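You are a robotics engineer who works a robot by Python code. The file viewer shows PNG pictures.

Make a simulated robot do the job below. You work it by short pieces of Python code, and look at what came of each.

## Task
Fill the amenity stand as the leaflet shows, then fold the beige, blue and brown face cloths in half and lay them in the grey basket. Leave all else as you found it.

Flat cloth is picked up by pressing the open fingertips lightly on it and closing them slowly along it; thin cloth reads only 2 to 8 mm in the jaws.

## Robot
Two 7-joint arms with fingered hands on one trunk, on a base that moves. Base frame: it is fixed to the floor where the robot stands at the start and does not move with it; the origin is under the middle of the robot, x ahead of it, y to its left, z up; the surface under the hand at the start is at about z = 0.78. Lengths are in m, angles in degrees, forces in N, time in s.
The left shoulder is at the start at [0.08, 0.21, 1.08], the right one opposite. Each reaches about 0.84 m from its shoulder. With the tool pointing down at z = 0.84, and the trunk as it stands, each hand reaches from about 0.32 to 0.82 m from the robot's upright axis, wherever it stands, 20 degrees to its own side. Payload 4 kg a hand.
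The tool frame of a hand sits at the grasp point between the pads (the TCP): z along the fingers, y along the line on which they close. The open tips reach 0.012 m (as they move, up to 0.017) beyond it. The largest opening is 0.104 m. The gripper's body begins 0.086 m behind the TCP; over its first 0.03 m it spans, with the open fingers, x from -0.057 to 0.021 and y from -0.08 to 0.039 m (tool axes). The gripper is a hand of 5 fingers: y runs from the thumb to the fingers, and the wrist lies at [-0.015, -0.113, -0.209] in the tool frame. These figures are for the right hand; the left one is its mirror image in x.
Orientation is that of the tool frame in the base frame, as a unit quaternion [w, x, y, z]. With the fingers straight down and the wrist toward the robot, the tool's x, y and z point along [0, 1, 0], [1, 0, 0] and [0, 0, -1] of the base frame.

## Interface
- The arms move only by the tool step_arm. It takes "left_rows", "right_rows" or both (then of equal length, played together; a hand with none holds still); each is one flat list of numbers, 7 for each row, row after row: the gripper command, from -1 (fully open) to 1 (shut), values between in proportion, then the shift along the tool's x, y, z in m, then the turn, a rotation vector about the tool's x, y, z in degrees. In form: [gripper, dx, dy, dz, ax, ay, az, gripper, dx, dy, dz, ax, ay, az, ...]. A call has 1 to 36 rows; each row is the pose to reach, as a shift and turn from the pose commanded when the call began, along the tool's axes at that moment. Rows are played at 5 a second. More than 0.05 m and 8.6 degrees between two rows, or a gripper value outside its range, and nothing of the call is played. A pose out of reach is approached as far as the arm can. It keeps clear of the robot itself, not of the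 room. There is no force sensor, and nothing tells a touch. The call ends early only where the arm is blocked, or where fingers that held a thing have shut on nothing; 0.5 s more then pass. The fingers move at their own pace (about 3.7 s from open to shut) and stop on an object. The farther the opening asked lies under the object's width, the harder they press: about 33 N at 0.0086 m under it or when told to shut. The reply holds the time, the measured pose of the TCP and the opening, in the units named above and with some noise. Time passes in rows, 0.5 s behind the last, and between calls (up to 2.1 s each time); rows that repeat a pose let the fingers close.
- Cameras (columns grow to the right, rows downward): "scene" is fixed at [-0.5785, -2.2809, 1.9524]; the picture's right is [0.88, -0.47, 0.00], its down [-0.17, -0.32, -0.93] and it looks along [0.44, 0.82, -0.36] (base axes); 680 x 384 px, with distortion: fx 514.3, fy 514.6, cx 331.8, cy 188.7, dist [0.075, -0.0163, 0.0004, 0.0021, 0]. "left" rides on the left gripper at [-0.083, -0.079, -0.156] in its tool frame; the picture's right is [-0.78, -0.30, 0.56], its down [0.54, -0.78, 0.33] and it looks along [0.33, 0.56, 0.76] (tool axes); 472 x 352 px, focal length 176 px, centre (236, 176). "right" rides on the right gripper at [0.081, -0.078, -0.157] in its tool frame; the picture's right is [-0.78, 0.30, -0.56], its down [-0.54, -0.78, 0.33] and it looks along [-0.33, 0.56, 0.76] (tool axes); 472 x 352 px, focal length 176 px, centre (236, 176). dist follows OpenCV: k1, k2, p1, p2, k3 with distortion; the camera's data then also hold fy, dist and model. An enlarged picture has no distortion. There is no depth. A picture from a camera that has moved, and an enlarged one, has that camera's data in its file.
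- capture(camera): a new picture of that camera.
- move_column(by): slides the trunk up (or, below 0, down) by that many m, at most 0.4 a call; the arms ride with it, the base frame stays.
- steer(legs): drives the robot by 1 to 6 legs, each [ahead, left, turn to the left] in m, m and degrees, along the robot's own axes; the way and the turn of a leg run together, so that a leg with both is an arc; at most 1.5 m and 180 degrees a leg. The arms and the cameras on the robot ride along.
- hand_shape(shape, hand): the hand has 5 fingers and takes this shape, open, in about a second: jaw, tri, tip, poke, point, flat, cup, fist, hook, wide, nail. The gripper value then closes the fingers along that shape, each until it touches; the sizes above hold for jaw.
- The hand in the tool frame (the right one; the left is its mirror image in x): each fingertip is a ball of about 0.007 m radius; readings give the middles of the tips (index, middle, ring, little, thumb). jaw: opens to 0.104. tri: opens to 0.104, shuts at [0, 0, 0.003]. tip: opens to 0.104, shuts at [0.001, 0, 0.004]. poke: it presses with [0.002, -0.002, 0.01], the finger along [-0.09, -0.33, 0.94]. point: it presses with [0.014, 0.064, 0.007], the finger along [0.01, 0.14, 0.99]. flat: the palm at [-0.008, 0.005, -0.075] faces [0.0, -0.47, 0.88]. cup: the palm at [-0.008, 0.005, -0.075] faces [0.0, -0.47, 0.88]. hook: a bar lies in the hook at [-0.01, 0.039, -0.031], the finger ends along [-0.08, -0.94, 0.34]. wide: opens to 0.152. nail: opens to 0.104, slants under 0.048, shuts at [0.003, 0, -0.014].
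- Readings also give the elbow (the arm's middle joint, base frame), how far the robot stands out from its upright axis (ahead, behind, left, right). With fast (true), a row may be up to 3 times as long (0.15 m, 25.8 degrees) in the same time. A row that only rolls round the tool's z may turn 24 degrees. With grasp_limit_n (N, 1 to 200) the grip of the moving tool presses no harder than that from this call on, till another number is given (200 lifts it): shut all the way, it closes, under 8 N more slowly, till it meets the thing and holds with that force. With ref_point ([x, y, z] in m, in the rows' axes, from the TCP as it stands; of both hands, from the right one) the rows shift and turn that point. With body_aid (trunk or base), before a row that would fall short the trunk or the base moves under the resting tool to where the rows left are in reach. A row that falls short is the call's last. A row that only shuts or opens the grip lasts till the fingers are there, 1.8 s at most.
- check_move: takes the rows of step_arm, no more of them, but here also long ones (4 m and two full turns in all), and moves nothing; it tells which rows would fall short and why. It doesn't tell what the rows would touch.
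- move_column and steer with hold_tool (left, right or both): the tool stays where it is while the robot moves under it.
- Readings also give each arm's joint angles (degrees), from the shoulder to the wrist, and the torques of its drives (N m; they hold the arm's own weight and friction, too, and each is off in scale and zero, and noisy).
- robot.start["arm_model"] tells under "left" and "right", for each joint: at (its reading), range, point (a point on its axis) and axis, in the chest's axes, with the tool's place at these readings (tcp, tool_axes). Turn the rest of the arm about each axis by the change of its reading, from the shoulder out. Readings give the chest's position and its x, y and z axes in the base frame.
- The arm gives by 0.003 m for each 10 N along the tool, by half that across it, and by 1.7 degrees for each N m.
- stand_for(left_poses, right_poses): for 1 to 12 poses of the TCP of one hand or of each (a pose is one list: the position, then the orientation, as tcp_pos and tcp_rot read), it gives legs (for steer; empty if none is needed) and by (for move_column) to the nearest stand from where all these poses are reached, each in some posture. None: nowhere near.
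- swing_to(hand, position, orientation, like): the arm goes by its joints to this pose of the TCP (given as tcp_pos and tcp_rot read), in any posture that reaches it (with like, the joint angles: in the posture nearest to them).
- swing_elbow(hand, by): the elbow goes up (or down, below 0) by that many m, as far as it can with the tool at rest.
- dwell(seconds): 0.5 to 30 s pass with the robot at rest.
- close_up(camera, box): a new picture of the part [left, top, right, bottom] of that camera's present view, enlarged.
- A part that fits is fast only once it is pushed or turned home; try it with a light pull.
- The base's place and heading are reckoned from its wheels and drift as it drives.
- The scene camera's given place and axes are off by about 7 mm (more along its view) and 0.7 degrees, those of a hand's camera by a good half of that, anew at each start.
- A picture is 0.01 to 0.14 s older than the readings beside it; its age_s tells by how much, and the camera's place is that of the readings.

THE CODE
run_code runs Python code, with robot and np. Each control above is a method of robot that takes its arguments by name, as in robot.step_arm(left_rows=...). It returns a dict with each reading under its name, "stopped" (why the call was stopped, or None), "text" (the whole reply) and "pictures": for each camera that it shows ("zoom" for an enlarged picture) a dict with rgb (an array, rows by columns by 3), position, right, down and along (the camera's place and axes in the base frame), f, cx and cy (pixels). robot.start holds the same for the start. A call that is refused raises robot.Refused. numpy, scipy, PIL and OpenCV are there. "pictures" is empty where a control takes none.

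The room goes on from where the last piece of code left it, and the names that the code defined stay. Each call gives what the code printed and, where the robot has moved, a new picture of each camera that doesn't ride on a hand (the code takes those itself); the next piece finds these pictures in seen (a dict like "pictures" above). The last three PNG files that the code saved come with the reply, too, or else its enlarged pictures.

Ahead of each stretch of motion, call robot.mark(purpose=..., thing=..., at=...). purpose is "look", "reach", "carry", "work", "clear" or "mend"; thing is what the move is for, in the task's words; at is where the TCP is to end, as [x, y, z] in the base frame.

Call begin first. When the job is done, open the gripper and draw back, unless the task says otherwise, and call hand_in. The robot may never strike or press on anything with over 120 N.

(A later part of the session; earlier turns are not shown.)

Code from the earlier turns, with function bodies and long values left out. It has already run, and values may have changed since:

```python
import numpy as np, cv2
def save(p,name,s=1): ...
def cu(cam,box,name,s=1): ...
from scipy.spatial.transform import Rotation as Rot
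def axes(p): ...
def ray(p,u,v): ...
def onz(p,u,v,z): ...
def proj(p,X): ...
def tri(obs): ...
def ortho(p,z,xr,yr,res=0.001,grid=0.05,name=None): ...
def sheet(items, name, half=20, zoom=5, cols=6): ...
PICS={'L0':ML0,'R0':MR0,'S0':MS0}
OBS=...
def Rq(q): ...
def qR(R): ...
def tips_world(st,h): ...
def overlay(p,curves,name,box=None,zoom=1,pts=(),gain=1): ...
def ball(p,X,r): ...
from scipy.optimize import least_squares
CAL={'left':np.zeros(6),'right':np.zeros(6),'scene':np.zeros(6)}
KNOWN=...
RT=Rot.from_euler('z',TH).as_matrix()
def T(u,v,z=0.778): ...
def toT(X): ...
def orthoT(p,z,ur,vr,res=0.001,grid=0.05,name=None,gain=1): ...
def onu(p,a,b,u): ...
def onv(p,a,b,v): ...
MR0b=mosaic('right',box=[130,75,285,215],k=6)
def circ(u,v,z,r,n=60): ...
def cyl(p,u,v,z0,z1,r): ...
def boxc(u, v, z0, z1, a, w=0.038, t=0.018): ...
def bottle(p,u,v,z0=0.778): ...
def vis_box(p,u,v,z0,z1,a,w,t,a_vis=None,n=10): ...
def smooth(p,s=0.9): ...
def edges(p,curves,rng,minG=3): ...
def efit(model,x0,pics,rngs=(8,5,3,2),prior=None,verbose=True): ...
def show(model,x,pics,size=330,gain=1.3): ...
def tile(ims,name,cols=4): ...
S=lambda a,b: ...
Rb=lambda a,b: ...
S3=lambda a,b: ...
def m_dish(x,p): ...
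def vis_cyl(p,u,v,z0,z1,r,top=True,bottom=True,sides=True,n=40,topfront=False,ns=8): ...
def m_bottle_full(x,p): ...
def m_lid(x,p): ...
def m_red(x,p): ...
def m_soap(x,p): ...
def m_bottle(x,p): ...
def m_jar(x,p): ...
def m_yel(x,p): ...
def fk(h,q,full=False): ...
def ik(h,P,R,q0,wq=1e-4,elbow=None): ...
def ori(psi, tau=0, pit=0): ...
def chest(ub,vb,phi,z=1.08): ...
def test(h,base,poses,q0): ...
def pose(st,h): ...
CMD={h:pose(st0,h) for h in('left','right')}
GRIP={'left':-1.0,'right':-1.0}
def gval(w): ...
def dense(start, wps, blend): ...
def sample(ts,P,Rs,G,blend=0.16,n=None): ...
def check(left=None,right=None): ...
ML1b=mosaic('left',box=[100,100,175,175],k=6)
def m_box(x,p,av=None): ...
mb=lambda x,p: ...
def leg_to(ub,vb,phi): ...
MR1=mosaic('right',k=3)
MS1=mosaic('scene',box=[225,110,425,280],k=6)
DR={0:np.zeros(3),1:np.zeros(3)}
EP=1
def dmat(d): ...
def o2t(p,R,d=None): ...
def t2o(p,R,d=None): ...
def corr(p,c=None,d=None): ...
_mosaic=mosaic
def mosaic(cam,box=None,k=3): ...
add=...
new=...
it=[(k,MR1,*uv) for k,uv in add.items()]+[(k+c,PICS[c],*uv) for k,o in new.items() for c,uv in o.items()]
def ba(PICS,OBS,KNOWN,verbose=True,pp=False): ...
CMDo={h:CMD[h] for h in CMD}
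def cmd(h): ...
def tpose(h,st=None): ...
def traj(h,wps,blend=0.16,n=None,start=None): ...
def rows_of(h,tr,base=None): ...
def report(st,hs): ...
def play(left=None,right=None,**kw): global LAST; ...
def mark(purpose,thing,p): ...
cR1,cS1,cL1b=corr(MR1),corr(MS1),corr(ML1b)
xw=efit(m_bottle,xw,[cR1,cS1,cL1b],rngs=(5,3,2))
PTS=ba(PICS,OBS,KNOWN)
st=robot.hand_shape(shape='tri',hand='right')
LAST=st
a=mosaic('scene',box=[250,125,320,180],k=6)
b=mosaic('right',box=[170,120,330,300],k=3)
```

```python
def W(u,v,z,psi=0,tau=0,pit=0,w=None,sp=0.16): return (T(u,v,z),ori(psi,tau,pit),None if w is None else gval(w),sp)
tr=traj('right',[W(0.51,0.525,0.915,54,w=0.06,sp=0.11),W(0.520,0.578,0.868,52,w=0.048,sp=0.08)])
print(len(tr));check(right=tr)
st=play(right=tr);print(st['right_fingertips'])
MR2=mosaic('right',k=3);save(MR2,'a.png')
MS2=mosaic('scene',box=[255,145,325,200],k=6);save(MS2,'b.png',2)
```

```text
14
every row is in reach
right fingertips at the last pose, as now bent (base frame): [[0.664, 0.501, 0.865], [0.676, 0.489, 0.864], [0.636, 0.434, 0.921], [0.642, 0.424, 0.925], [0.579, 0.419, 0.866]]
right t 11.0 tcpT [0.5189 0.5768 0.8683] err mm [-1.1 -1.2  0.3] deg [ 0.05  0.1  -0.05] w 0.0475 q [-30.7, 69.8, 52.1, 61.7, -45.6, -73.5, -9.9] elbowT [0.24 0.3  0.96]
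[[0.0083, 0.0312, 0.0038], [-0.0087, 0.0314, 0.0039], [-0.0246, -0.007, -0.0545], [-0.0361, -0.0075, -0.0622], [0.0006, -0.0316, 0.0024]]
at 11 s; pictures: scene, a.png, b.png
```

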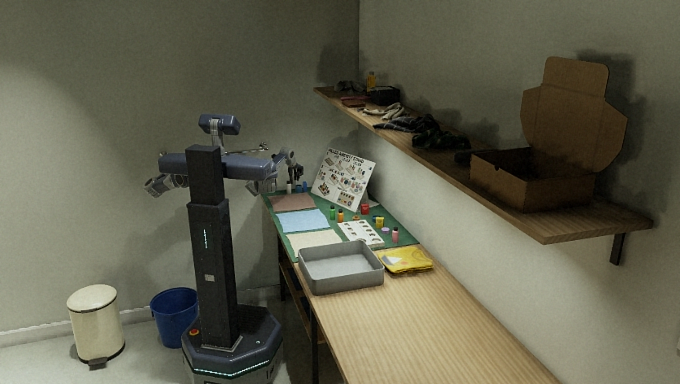

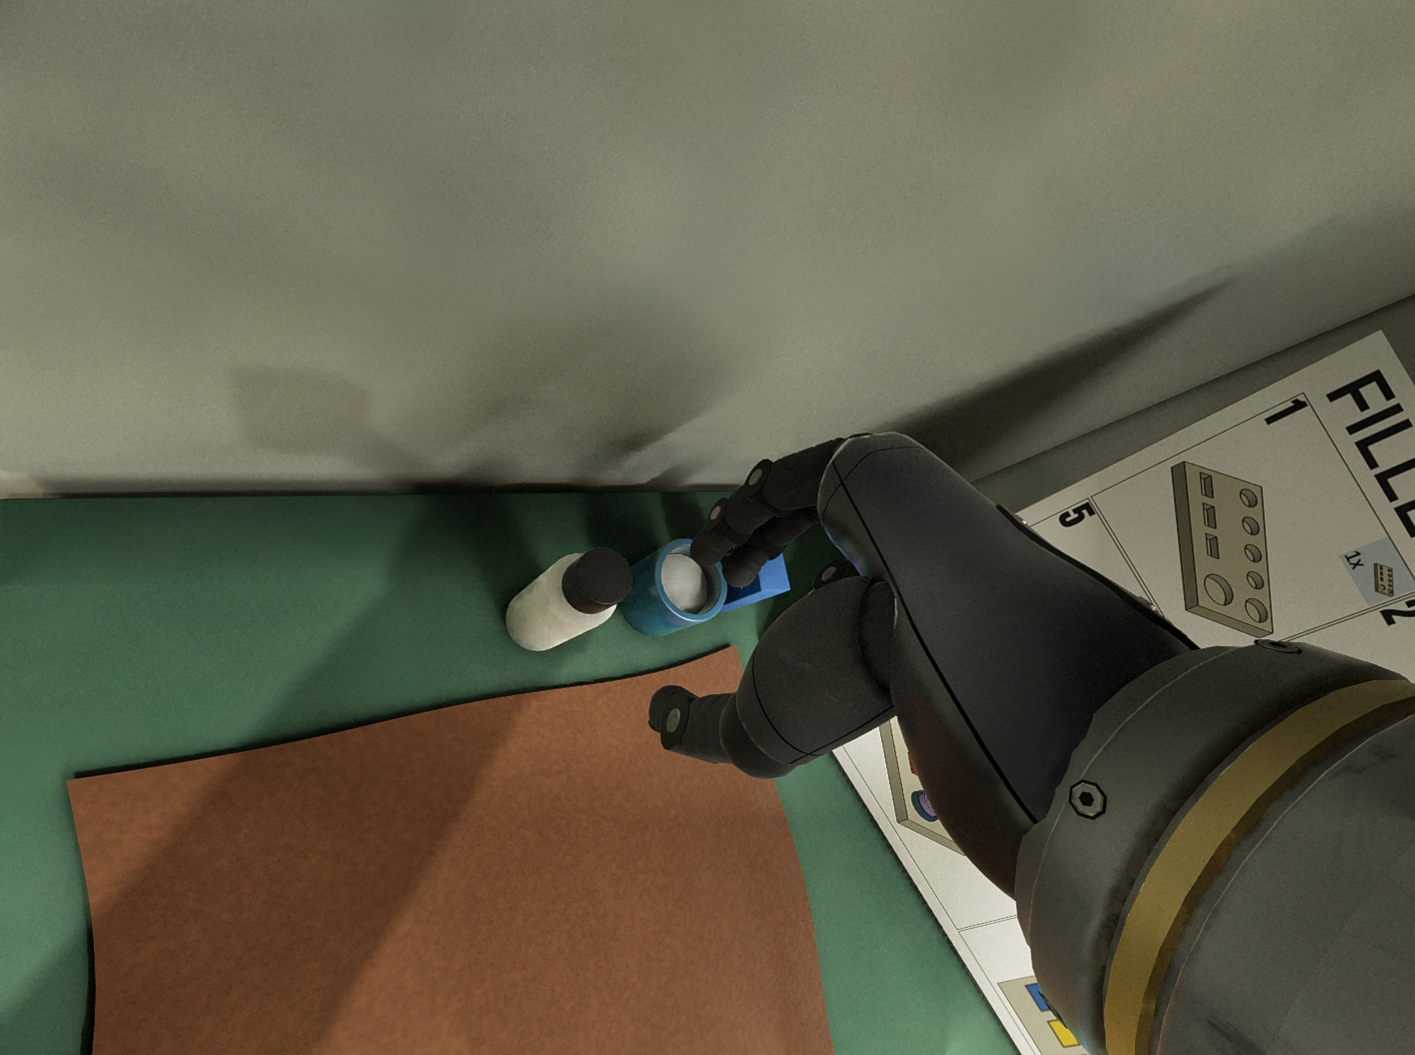

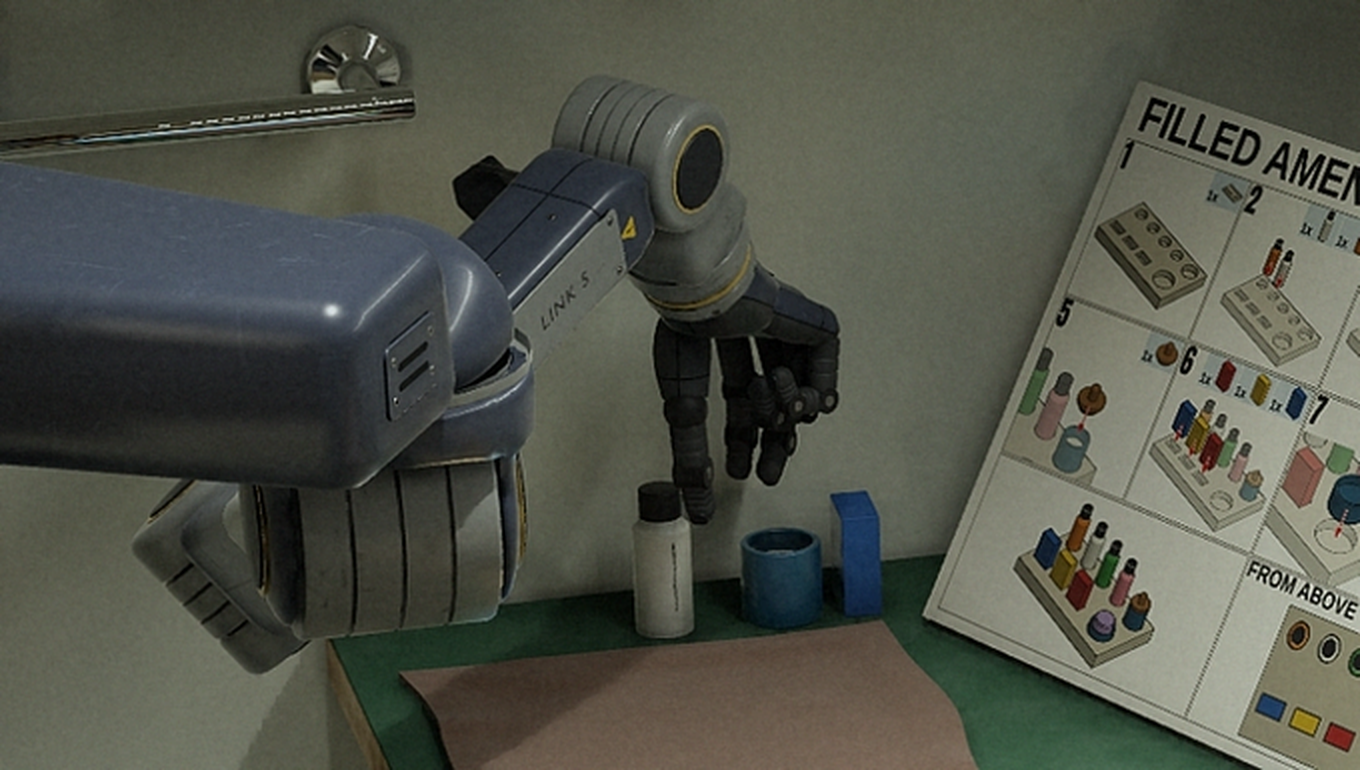

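```python
PICS['R2']=MR2;PICS['S2']=MS2
TR2o=tips_world(LAST,'right')
cR2=corr(MR2);cS2=corr(MS2)
add={'brown_nl':(67,779),'brown_fl':(736,646),'leaf_tl':(1381,330),'wcap':(601,576),'b':(1041,996)}
it=[(k,MR2,*uv) for k,uv in add.items()]
tw=[o2t(X,np.eye(3))[0] for X in TR2o]
it+=[('tip',MR2,*proj(cR2,tw[i])) for i in(0,1,4)]+[('tip',MS2,*proj(cS2,tw[i])) for i in(0,1,4)]
sheet(it,'a.png',half=28,zoom=4)
for k,uv in add.items():print(k,(proj(cR2,PTS[k])-uv).round(1))
print([x[2:] for x in it[5:]])
x=efit(m_bottle,xw,[cR2],rngs=(5,3,2));tile(show(m_bottle,x,[cR2,cS2]),'b.png')
```

```text
brown_nl [ 6.8 -2. ]
brown_fl [ 0.7 -3.2]
leaf_tl [-2.2  2.5]
wcap [6.2 0.1]
b [-0.2 -0.1]
[(np.float64(706.7529293094203), np.float64(547.7963460904488)), (np.float64(738.6807795699924), np.float64(569.2060580900309)), (np.float64(670.2860122983188), np.float64(706.2770622862727)), (np.float64(367.35926007322405), np.float64(230.2326866692971)), (np.float64(382.3214338238854), np.float64(232.1541335195273)), (np.float64(347.9583925941897), np.float64(249.54220930552475))]
fit [0.4894 0.6016] med 0.45
at 11 s; pictures: a.png, b.png
```

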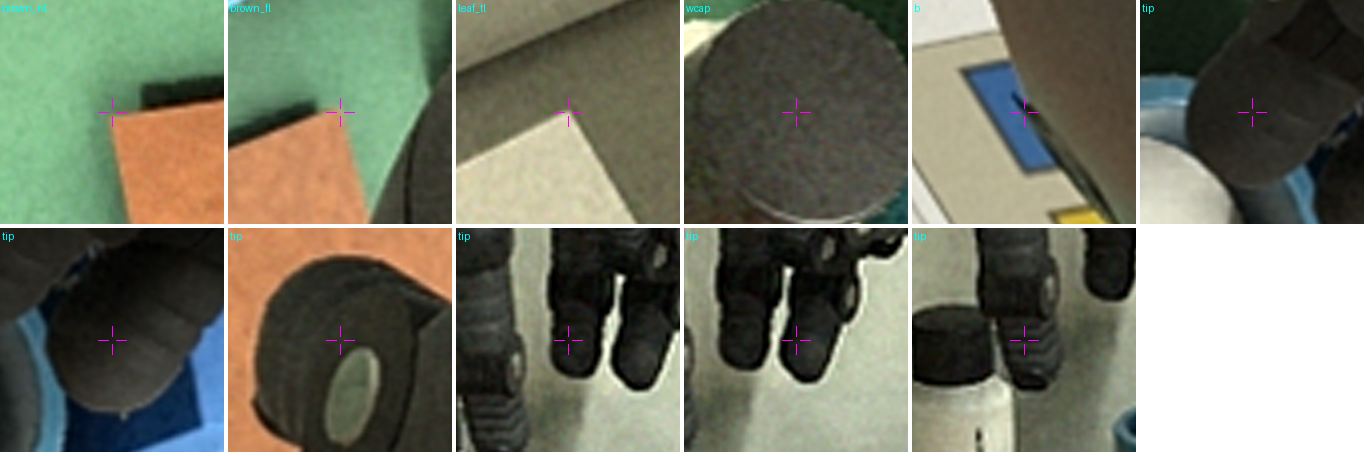

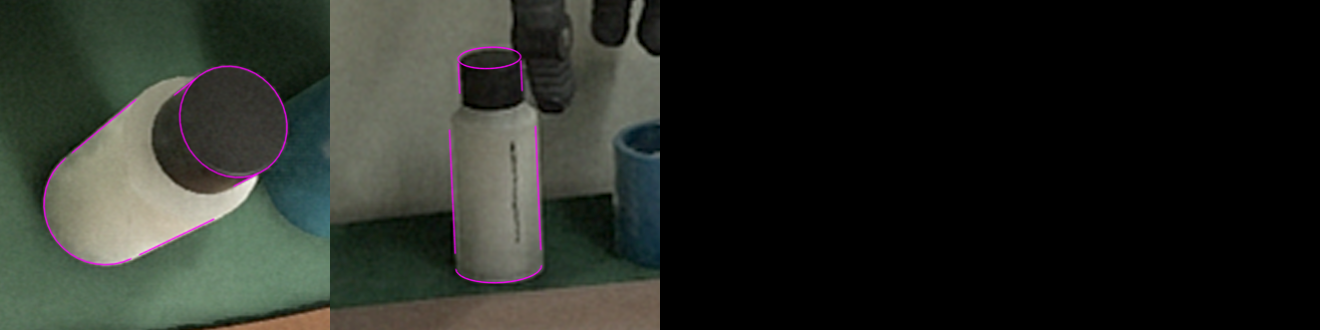

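```python
for k,uv in {'brown_nl':(66.3,779.3),'brown_fl':(736,644.7),'leaf_tl':(1381.3,329.7),'wcap':(604.3,574.8)}.items(): OBS[k]['R2']=uv
MS2['ep']=1
KNOWN+=[('S2',TR2o[0],(369.1,232.9),1.0),('S2',TR2o[1],(384.8,235.5),1.0),('S2',TR2o[4],(350,254),1.5),('R2',TR2o[0],(707.3,549),1.5),('R2',TR2o[1],(739.5,570.5),1.5)]
PTS=ba(PICS,OBS,KNOWN)
cR1,cR2,cS1,cL1b=corr(MR1),corr(MR2),corr(MS1),corr(ML1b)
for pp in([cR1],[cR2],[cL1b],[cR1,cR2,cS1]): xw=efit(m_bottle,xw,pp,rngs=(5,3,2))
print(toT(PTS['wcap']),toT(tpose('right')[0]))
```

```text
left [-6.5 -3.4 -0.4] [0.19 0.18 0.28] sd [0.6 0.6 1. ] [0.13 0.12 0.1 ]
right [ 0.4 -1.  -4.8] [ 0.01 -0.29 -0.4 ] sd [0.6 0.6 0.8] [0.12 0.14 0.1 ]
scene [3.3 1.6 2.8] [ 0.44 -0.04  0.71] sd [4.8 4.6 5.1] [0.09 0.1  0.14]
drift 1 [ 0.2  1.9 -4.1] [1.5 1.8 2.5]
rms 0.5316481806134568 max 2.802021303369808
fit [0.4907 0.6005] med 0.24
fit [0.4897 0.6003] med 0.64
fit [0.4911 0.603 ] med 0.39
fit [0.4897 0.6003] med 0.6
[0.4891 0.6003 0.8581] [0.5195 0.5752 0.8683]
at 11 s; pictures: none, as the robot has not moved
```

```python
for k,v in PTS.items():print(k,toT(v).round(4),end='; ')
def m_bz(x,p): return m_bottle_full([x[0],x[1],x[2],0.015,0.078,0.0108],p)
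print()
xw3=efit(m_bz,[*xw,0.7795],[cR1,cR2,cS1,cL1b],rngs=(5,3,2))
xg3=efit(m_bz,[0.6365,0.1363,0.7795],[corr(MR0b),cS1],rngs=(5,3,2))
```

```text
leaf_c [0.7825 0.178  0.7837]; blue_fl [0.5975 0.2866 0.7858]; brown_fr [0.5928 0.3171 0.7847]; gcap [0.6347 0.1368 0.8574]; lid [0.7881 0.249  0.8413]; soap [0.7701 0.2481 0.812 ]; b [0.7347 0.3288 0.8103]; r [0.7547 0.2819 0.81  ]; blue_fr [0.593  0.0368 0.7833]; beige_fl [0.5976 0.0063 0.7838]; st_fl [0.7852 0.0285 0.8027]; st_nl [0.6284 0.0285 0.8026]; ocap [0.6613 0.0736 0.8575]; blue_nl [0.3446 0.2941 0.7835]; brown_nr [0.3407 0.3248 0.785 ]; leaf_tl [0.7567 0.624  1.0447]; blue_nr [0.3405 0.0448 0.7846]; brown_fl [0.5974 0.5671 0.7849]; leaf_bl [0.6181 0.566  0.7846]; brown_nl [0.3449 0.5741 0.7849]; mat_nl [0.3217 0.6653 0.7786]; wcap [0.4891 0.6003 0.8581]; 
fit [0.4892 0.5999 0.7802] med 0.25
fit [0.6352 0.1365 0.7791] med 0.29
at 11 s; pictures: none, as the robot has not moved
```

```python
ZM=0.780;ZS=0.803
mark('reach','white bottle',T(0.4892,0.600,0.832))
tr=traj('right',[W(0.505,0.5885,0.847,52,sp=0.06),W(0.4895,0.6008,0.832,52,sp=0.05)])
st=play(right=tr)
def grip(h,g,n=1,**kw):
    p,R=cmd(h);return play(**{h:[(p,R,g)]*n},**kw)
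e=toT(tpose('right')[0])-[0.4892,0.600,0.832];print(e)
if np.abs(e).max()<0.002:
    st=grip('right',1.0,2,grasp_limit_n=10);print(st['right_fingertips'])
G1=mosaic('right',box=[170,140,300,270],k=6);save(G1,'a.png',1.2)
MS3=mosaic('scene',box=[255,145,325,200],k=6);save(MS3,'b.png',2)
```

```text
right t 12.9 tcpT [0.4892 0.6001 0.8326] err mm [-0.3 -0.7  0.6] deg [ 0.05  0.1  -0.03] w 0.0475 q [-33.1, 66.8, 51.4, 57.2, -46.2, -68.5, -3.0] elbowT [0.23 0.29 0.95]
[0.     0.0001 0.0006]
right t 14.8 tcpT [0.4894 0.5999 0.8324] err mm [-0.1 -0.9  0.4] deg [ 0.05  0.1  -0.03] w 0.022 q [-33.1, 66.8, 51.5, 57.3, -46.2, -68.5, -3.1] elbowT [0.23 0.29 0.95]
[[0.0094, 0.016, 0.005], [-0.0086, 0.0156, 0.0047], [-0.0233, -0.0064, -0.0614], [-0.0354, -0.0067, -0.0671], [0.0006, -0.0219, 0.0024]]
at 15 s; pictures: scene, a.png, b.png
```

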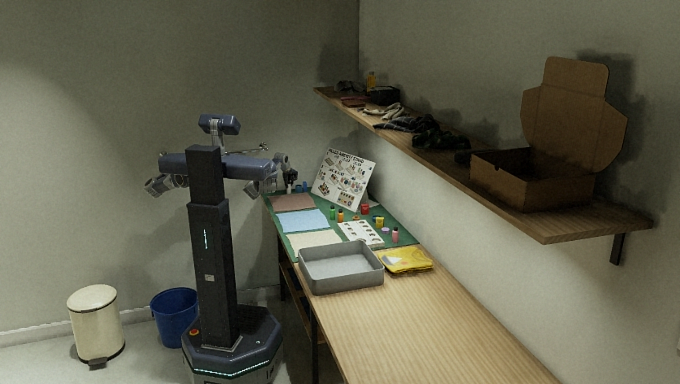

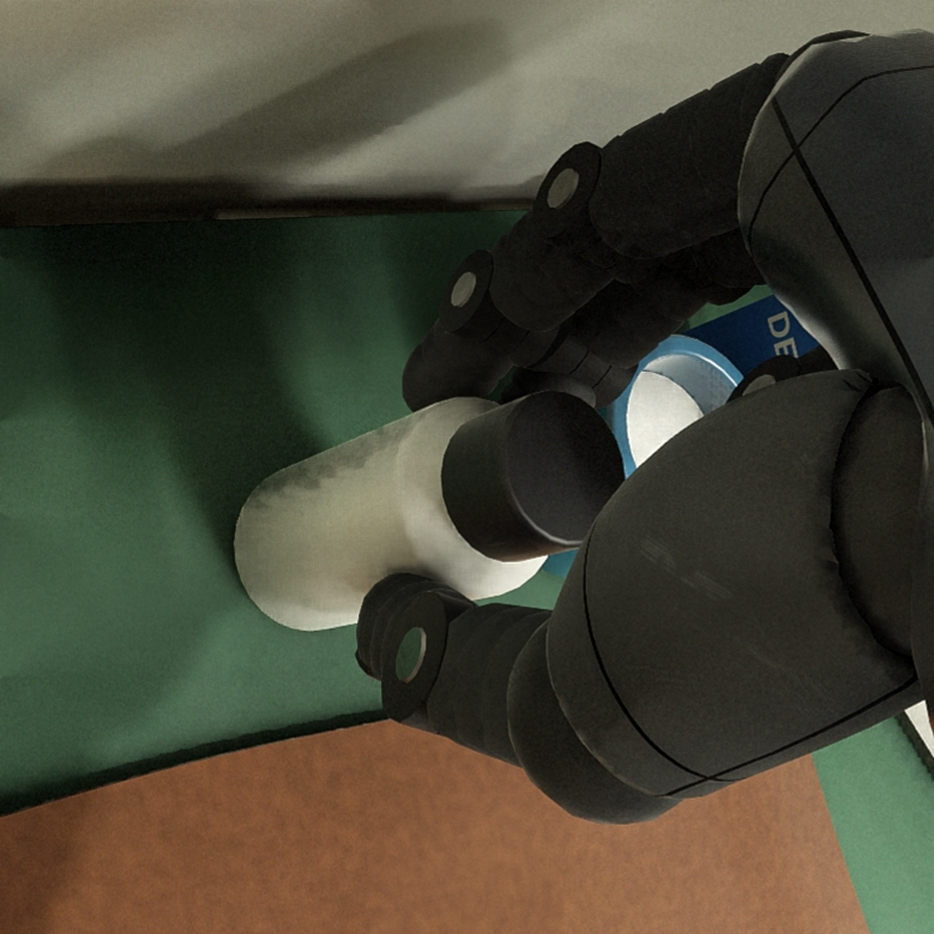

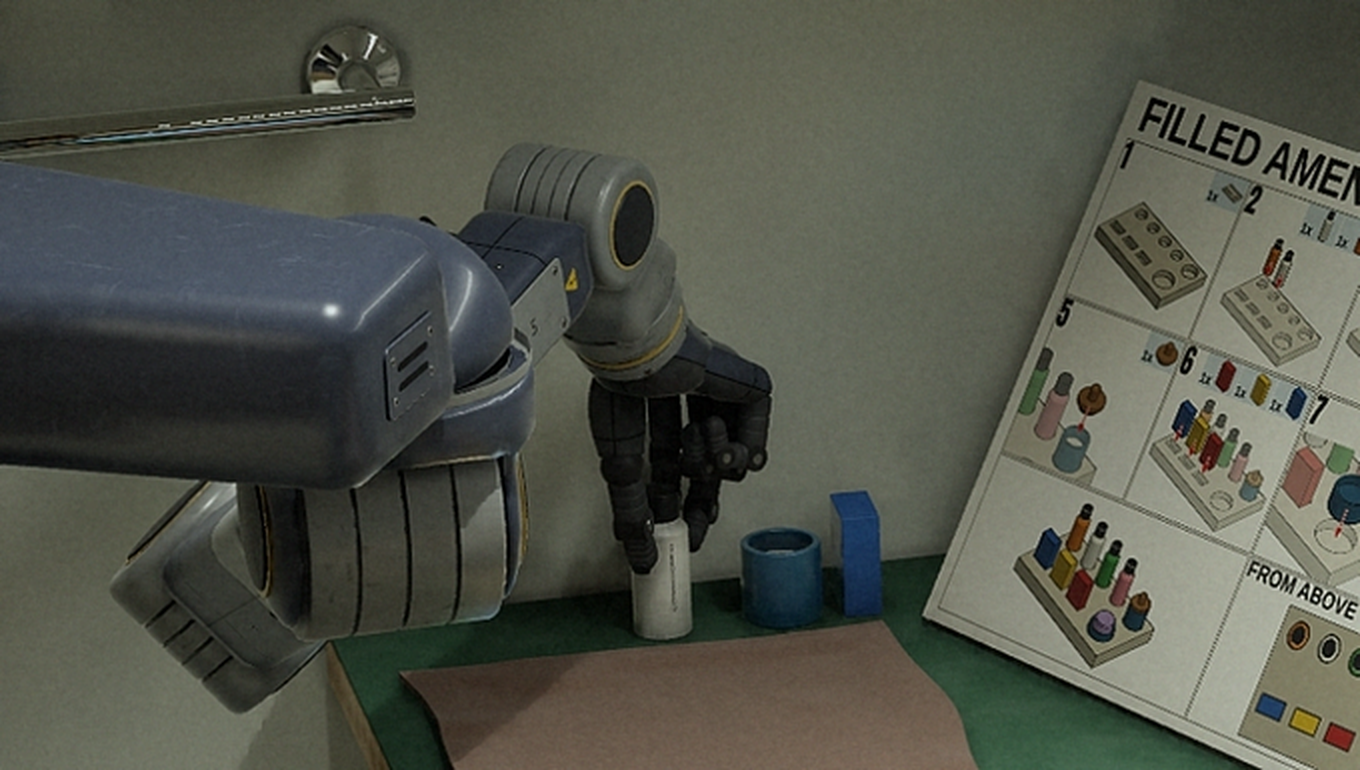

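```python
def lean(a,b): return Rot.from_rotvec([-b,a,0]).as_matrix()   # a=du/dz, b=dv/dz
def posed(fn,x,p):
    # fn(p) gives edges of an upright thing at the origin; x=(u,v,z,a,b) of its bottom centre
    Rl=RT@lean(x[3],x[4])@RT.T;o=T(x[0],x[1],x[2])
    q={'position':Rl.T@(np.array(p['position'])-o)}
    return [c@Rl.T+o for c in fn(q)]
f_bottle=lambda q:vis_cyl(q,0,0,0.001,0.058,0.015,top=False,ns=20)+vis_cyl(q,0,0,0.0635,0.078,0.0108,ns=5)
m5=lambda fn:(lambda x,p:posed(fn,x,p))
cG=corr(G1);cS3=corr(MS3)
x=efit(m5(f_bottle),[0.488,0.5985,0.780,0,0],[cG,cS3],rngs=(8,5,3,2),prior=[.003,.003,.001,.05,.05]);ims=show(m5(f_bottle),x,[cG,cS3],size=450)
def in_hand(x,st=None):
    p,R=tpose('right',st);return R.T@(T(*x[:3])-p),R.T@RT@lean(x[3],x[4])[:,2]
ob,ax=in_hand(x);print(ob,ax)
HOLE={1:(0.7570,-0.0015),2:(0.7570,-0.0535),3:(0.7570,-0.1055),4:(0.7570,-0.1575),5:(0.754,-0.2175),6:(0.676,-0.2035),7:(0.6716,-0.0035),8:(0.6716,-0.0615),9:(0.6716,-0.1195)}
R=ori(0);p=T(*HOLE[2],ZS+0.010)-R@ob;print(toT(p))
mark('carry','white bottle',p-[0,0,0.02])
tr=traj('right',[W(0.493,0.596,0.848,52,sp=0.06),W(0.525,0.53,0.905,48,sp=0.15),W(0.60,0.28,0.94,25,sp=0.22),W(0.735,-0.02,0.935,2,sp=0.22),(p+[0,0,0.035],R,None,0.14),(p,R,None,0.08)])
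print(len(tr));r=check(right=tr)
if 'every row is in reach' in r['text']:
    st=play(right=tr);print(st['right_fingertips'])
    MR3=mosaic('right',k=3);save(MR3,'a.png')
    MS4=mosaic('scene',box=[300,165,413,255],k=6);save(MS4,'b.png',2)
tile(ims,'c.png',2)
```

```text
fit [ 0.4879  0.5996  0.7807 -0.0055 -0.0151] med 0.23
[ 0.0009 -0.0011  0.0517] [-0.0031 -0.0161 -0.9999]
[ 0.7581 -0.0544  0.8647]
26
every row is in reach
right fingertips at the last pose, as now bent (base frame): [[0.749, -0.202, 0.861], [0.744, -0.22, 0.861], [0.72, -0.23, 0.927], [0.717, -0.242, 0.932], [0.71, -0.204, 0.862]]
right t 21.2 tcpT [ 0.7586 -0.055   0.8649] err mm [ 0.6 -0.7  0.2] deg [-0.16  0.02  0.2 ] w 0.0216 q [30.7, 71.0, 70.8, 89.9, -40.0, -85.3, -51.5] elbowT [0.5  0.17 0.98]
[[0.0094, 0.016, 0.005], [-0.0093, 0.0164, 0.0041], [-0.0246, -0.0052, -0.066], [-0.0379, -0.0049, -0.0705], [0.0006, -0.0219, 0.0024]]
at 21 s; pictures: scene, a.png, b.png, c.png
```

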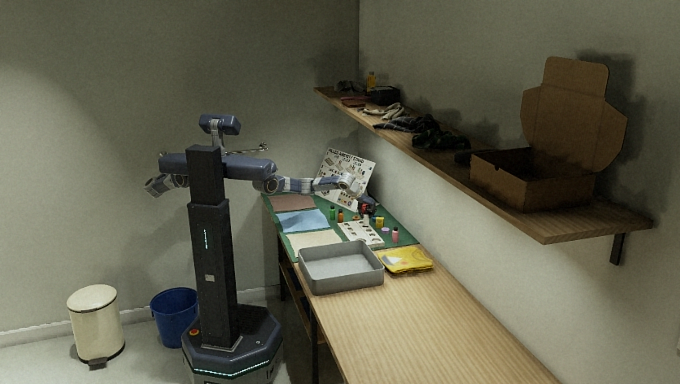

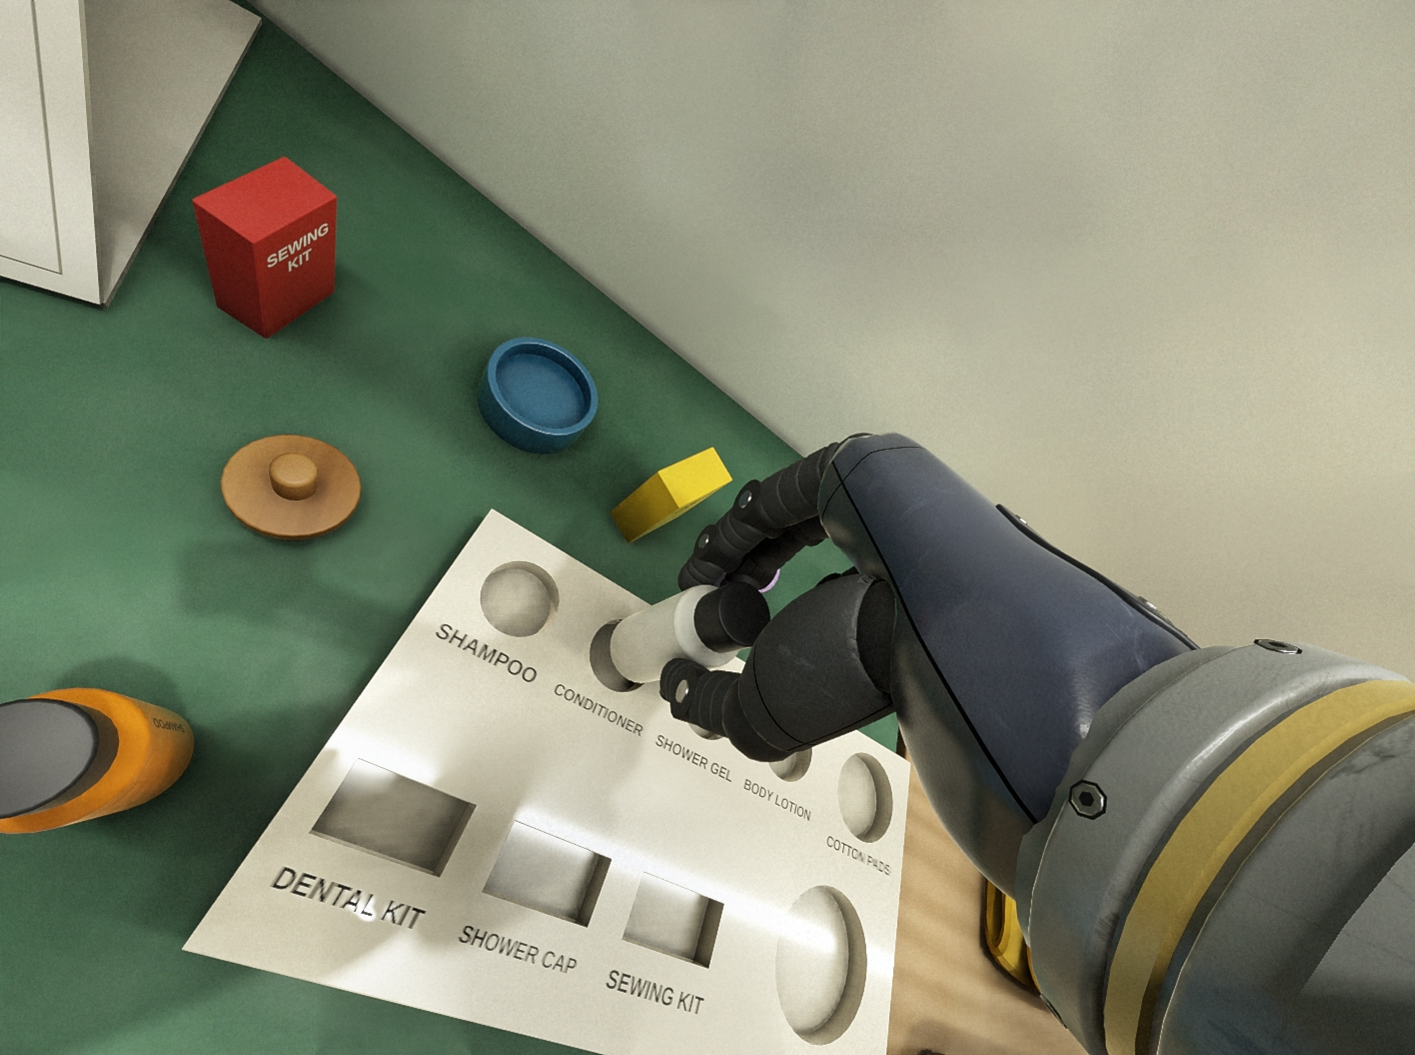

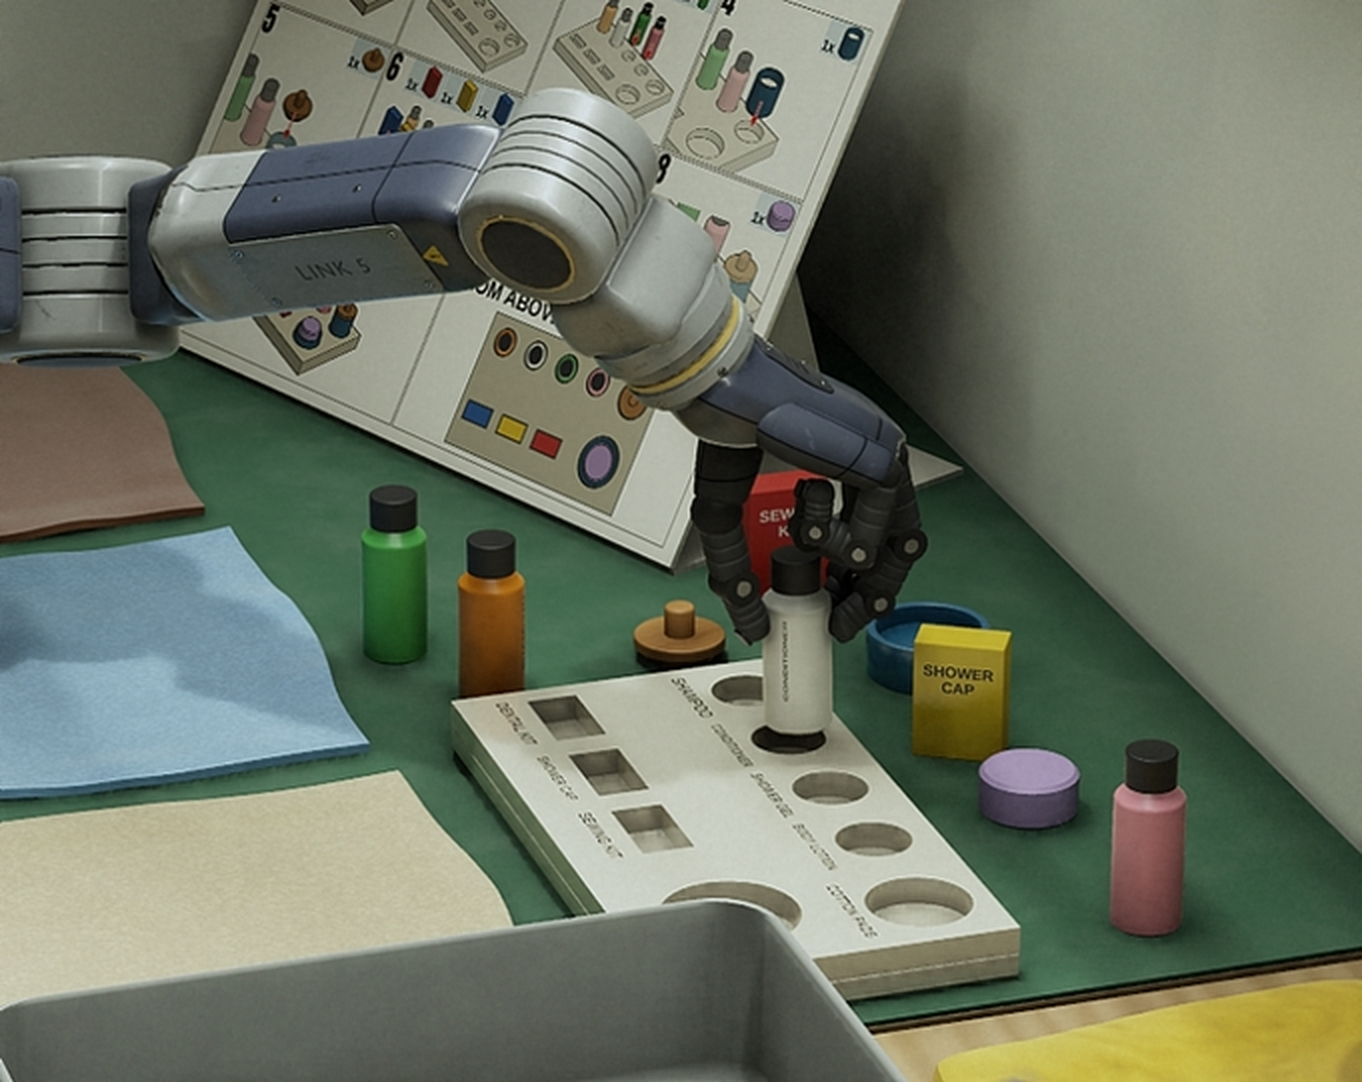

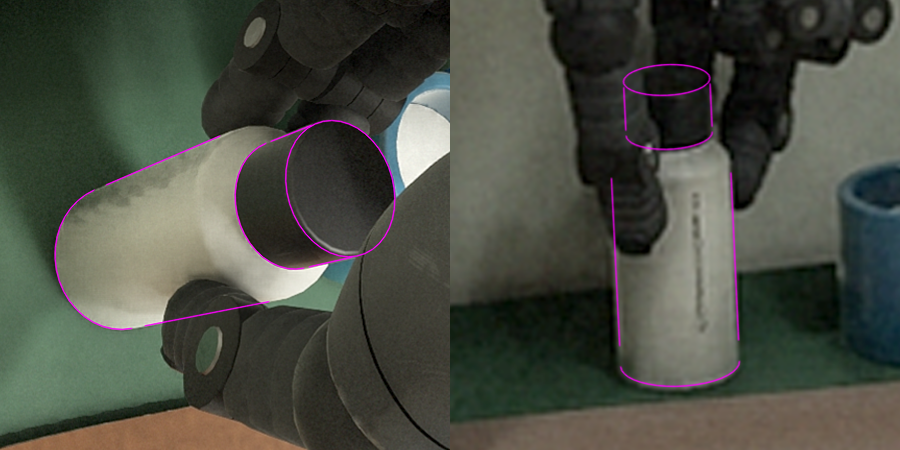

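```python
PICS['R3']=MR3;PICS['S4']=MS4;MS4['ep']=1;PICS['R0b']=MR0b
TR3o=tips_world(LAST,'right');cS4=corr(MS4)
add={'st_fl':(492,508),'st_nl':(182,949),'leaf_c':(102,305)}
new={'red%d'%i:{'R3':a,'R0b':(b[0]/1.3,b[1]/1.3),'S0':(590+c[0]/4,395+c[1]/4)} for i,(a,b,c) in enumerate([((286,156),(646,121),(474,77)),((336,195),(688,167),(497,112)),((254,243),(616,213),(333,129)),((192,201),(572,165),(308,96))])}
new['yel0']={'R3':(713,447),'R0b':(1078/1.3,552/1.3),'S0':(590+857/4,395+403/4)}
new['yel1']={'R3':(659,473),'R0b':(1004/1.3,562/1.3),'S0':(590+677/4,395+389/4)}
new['sl1']={'R3':(310,833),'R0b':(599/1.3,850/1.3),'S4':(527/2,700/2)}
new['sl2']={'R3':(591,926),'R0b':(853/1.3,1085/1.3),'S4':(598/2,795/2)}
it=[(k,MR3,*uv) for k,uv in add.items()]+[(k+c,PICS[c],*uv) for k,o in new.items() for c,uv in o.items()]
tw=[o2t(X,np.eye(3))[0] for X in TR3o]
it+=[('tip',MS4,*proj(cS4,tw[i])) for i in(1,4)]
sheet(it,'a.png',half=16,zoom=6,cols=7);print([x[2:] for x in it[-2:]])
```

```text
[(np.float64(419.25691489883457), np.float64(309.704692181703)), (np.float64(373.48378065070705), np.float64(309.12918893544645))]
at 21 s; pictures: a.png
```

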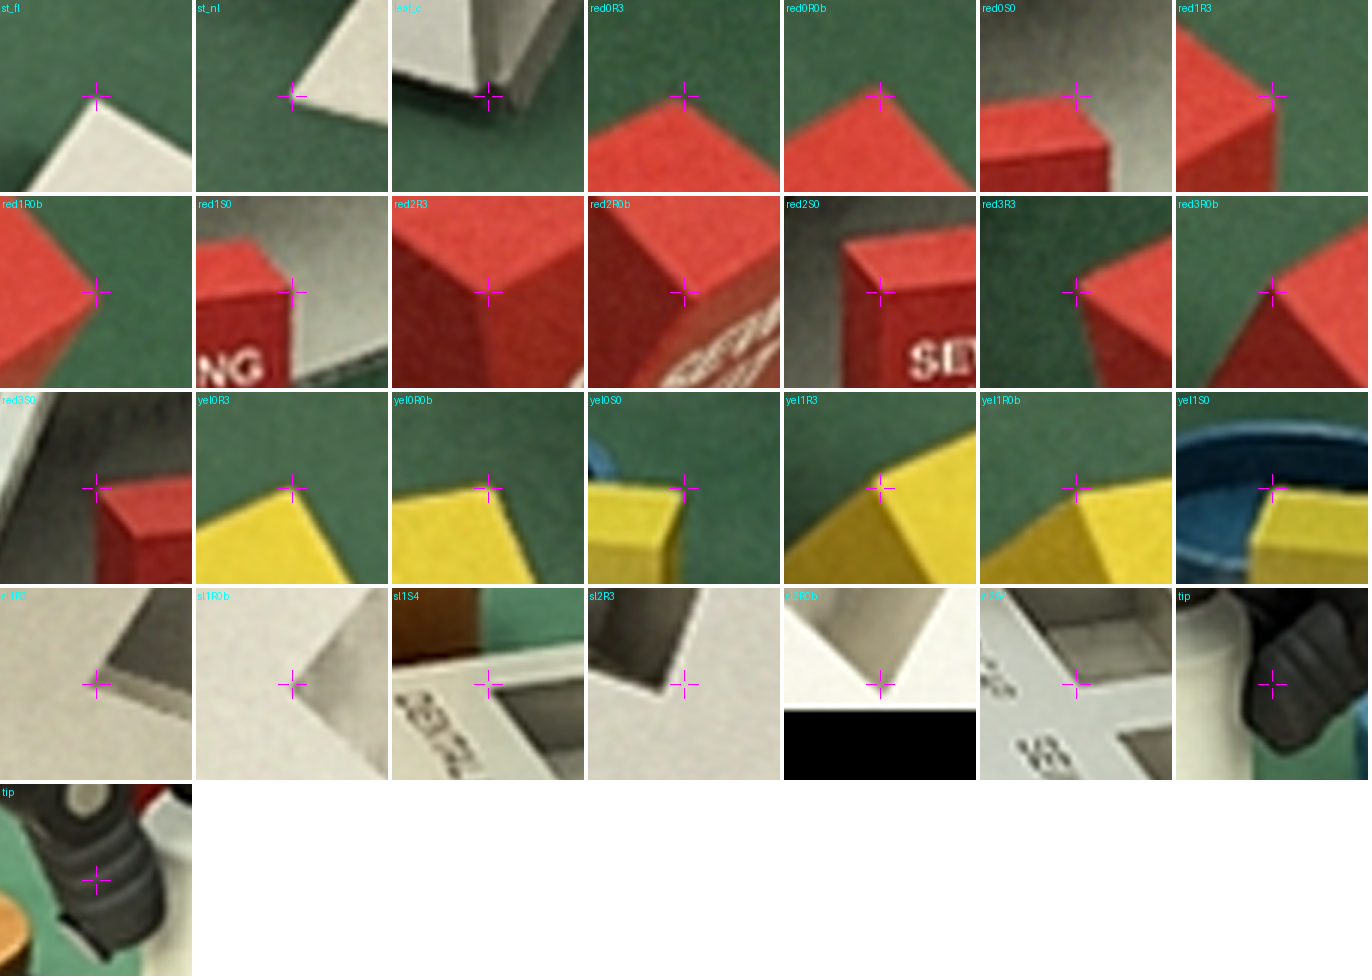

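```python
for k,uv in {'st_fl':(492,508),'st_nl':(181.5,949),'leaf_c':(100.3,304.7)}.items(): OBS[k]['R3']=uv
dd={'red0':{'R3':(-.3,0),'R0b':(0,-1.8),'S0':(-.3,0)},'red1':{'R3':(.7,1),'R0b':(.3,0),'S0':(0,0)},'red2':{'R3':(-.3,.2),'R0b':(.5,.5),'S0':(0,0)},'red3':{'R3':(0,-.5),'R0b':(0,-1),'S0':(0,0)},
'yel0':{'R3':(0,-.2),'R0b':(.7,-.2),'S0':(0,.2)},'yel1':{'R3':(-.7,-.7),'R0b':(-.3,.7),'S0':(.3,0)},'sl1':{'R3':(-1.5,0),'R0b':(0,0),'S4':(.3,.6)},'sl2':{'R3':(-3,2),'R0b':(.5,1.5),'S4':(.3,.3)}}
for k,o in new.items(): OBS[k]={c:tuple(np.array(uv)+dd[k][c]) for c,uv in o.items()}
KNOWN+=[('S4',TR3o[1],(421.8,313.4),np.array([1,2.5])),('S4',TR3o[4],(376.8,312.8),np.array([1,2.5]))]
PTS=ba(PICS,OBS,KNOWN,pp=True)
```

```text
left [-6.4 -3.4 -0.7] [0.23 0.17 0.24] sd [0.6 0.6 0.9] [0.12 0.11 0.09]
right [ 0.1 -0.9 -5.2] [ 0.03 -0.23 -0.39] sd [0.5 0.5 0.6] [0.09 0.1  0.06]
scene [0.8 0.9 9.8] [0.44 0.   0.64] sd [3.8 4.  4.4] [0.08 0.08 0.1 ]
drift 1 [ 0.6  0.3 -3.2] [0.6 1.  1.3]
rms 0.510150492537749 max 2.772445647227945
leaf_c [0.7815 0.178  0.785 ]
blue_fl [0.5971 0.2862 0.7868]
brown_fr [0.5925 0.3166 0.7858]
gcap [0.6342 0.1368 0.8584]
lid [0.7872 0.2487 0.8424]
soap [0.7693 0.2478 0.8131]
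b [0.734  0.3283 0.8114]
r [0.7539 0.2815 0.8112]
blue_fr [0.5927 0.037  0.7844]
beige_fl [0.5972 0.0067 0.7849]
st_fl [0.7842 0.0288 0.804 ]
st_nl [0.6281 0.0288 0.8036]
ocap [0.6607 0.0738 0.8585]
blue_nl [0.3449 0.2936 0.7842]
brown_nr [0.3409 0.3242 0.7858]
leaf_tl [0.7557 0.6228 1.0453]
blue_nr [0.3407 0.0448 0.7855]
brown_fl [0.5971 0.5661 0.7858]
leaf_bl [0.6178 0.565  0.7855]
brown_nl [0.3452 0.573  0.7855]
mat_nl [0.3219 0.6641 0.7791]
wcap [0.489  0.5992 0.8587]
red0 [0.848  0.1587 0.835 ]
red1 [0.8474 0.1394 0.8347]
red2 [0.8081 0.1407 0.8341]
red3 [0.8078 0.1595 0.835 ]
yel0 [ 0.8632 -0.0422  0.8348]
yel1 [ 0.8291 -0.022   0.8345]
sl1 [0.6598 0.018  0.8041]
sl2 [ 0.6597 -0.0826  0.8038]
at 21 s; pictures: none, as the robot has not moved
```

```python
ZM=0.781;ZS=0.804
H1=mosaic('right',box=[55,150,310,352],k=6);cH=corr(H1);cS4=corr(MS4);cS1=corr(MS1);cRb=corr(MR0b)
def rect(u,v,z,du,dv,n=8):
    s=np.linspace(0.12,0.88,n)[:,None];c=[T(u+a*du/2,v+b*dv/2,z) for a,b in((1,1),(1,-1),(-1,-1),(-1,1))]
    return [c[i]+(c[(i+1)%4]-c[i])*s for i in range(4)]
def stand_curves(x,L):
    # x: u,v of hole 1, z, angle(deg)
    cs=[circ(0,-i*L['p'],0,L['r'],30) for i in range(4)]+[circ(L['ju'],L['jv'],0,L['jr'],36),circ(L['du'],L['dv'],0,L['dr'],40)]
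    for i in range(3):cs+=rect(L['su'],L['sv']-i*L['sp'],0,L['st'],L['sw'])
    cs+=rect(L['cu'],L['cv'],0,L['U'],L['V'],24)
    A=Rot.from_euler('z',x[3],degrees=True).as_matrix();return [c@A.T+T(x[0],x[1],x[2]) for c in cs]
LAY=dict(p=0.052,r=0.016,ju=-0.003,jv=-0.2155,jr=0.022,du=-0.0805,dv=-0.2015,dr=0.029,su=-0.085,sv=-0.002,sp=0.058,st=0.022,sw=0.042,cu=-0.050,cv=-0.110,U=0.156,V=0.279)
ks=list(LAY)
ms=lambda x,p:stand_curves(x[:4],dict(zip(ks,x[4:])))
x=efit(ms,[0.756,-0.001,0.804,0]+list(LAY.values()),[cH,cS1,cRb],rngs=(8,5,3,2))
LAY=dict(zip(ks,x[4:]));STAND=x[:4];print({k:round(float(v),4) for k,v in LAY.items()})
overlay(cH,ms(x,cH),'a.png',zoom=0.9)
m_st=lambda x,p:stand_curves(x,LAY)
for p in(cH,cS4,cRb):efit(m_st,STAND,[p],rngs=(3,2),prior=[1,1,1e-5,100])
pc,Rc=tpose('right');x0=[*toT(pc+Rc@ob),0,0]
xb5=efit(m5(f_bottle),x0,[cH,cS4],rngs=(8,5,3,2),prior=[.003,.003,.002,.05,.05]);tile(show(m5(f_bottle),xb5,[cH,cS4],size=450),'b.png',2)
print(in_hand(xb5))
```

```text
fit [ 0.756  -0.0012  0.8035 -0.0079  0.052   0.0162 -0.003  -0.2158  0.0222 -0.0799 -0.2019  0.0292 -0.085  -0.0021  0.058   0.0229  0.0427 -0.05   -0.1099
  0.156   0.2798] med 0.23
{'p': 0.052, 'r': 0.0162, 'ju': -0.003, 'jv': -0.2158, 'jr': 0.0222, 'du': -0.0799, 'dv': -0.2019, 'dr': 0.0292, 'su': -0.085, 'sv': -0.0021, 'sp': 0.058, 'st': 0.0229, 'sw': 0.0427, 'cu': -0.05, 'cv': -0.1099, 'U': 0.156, 'V': 0.2798}
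fit [ 0.756  -0.0012  0.8035 -0.0012] med 0.23
fit [ 0.7559 -0.0016  0.8035 -0.0882] med 0.23
fit [ 0.756  -0.0015  0.8035 -0.0595] med 0.0
fit [ 0.7593 -0.0561  0.8129 -0.0207  0.0166] med 0.24
(array([-0.0003, -0.0003,  0.052 ]), array([ 0.0168, -0.0179, -0.9997]))
at 21 s; pictures: a.png, b.png
```

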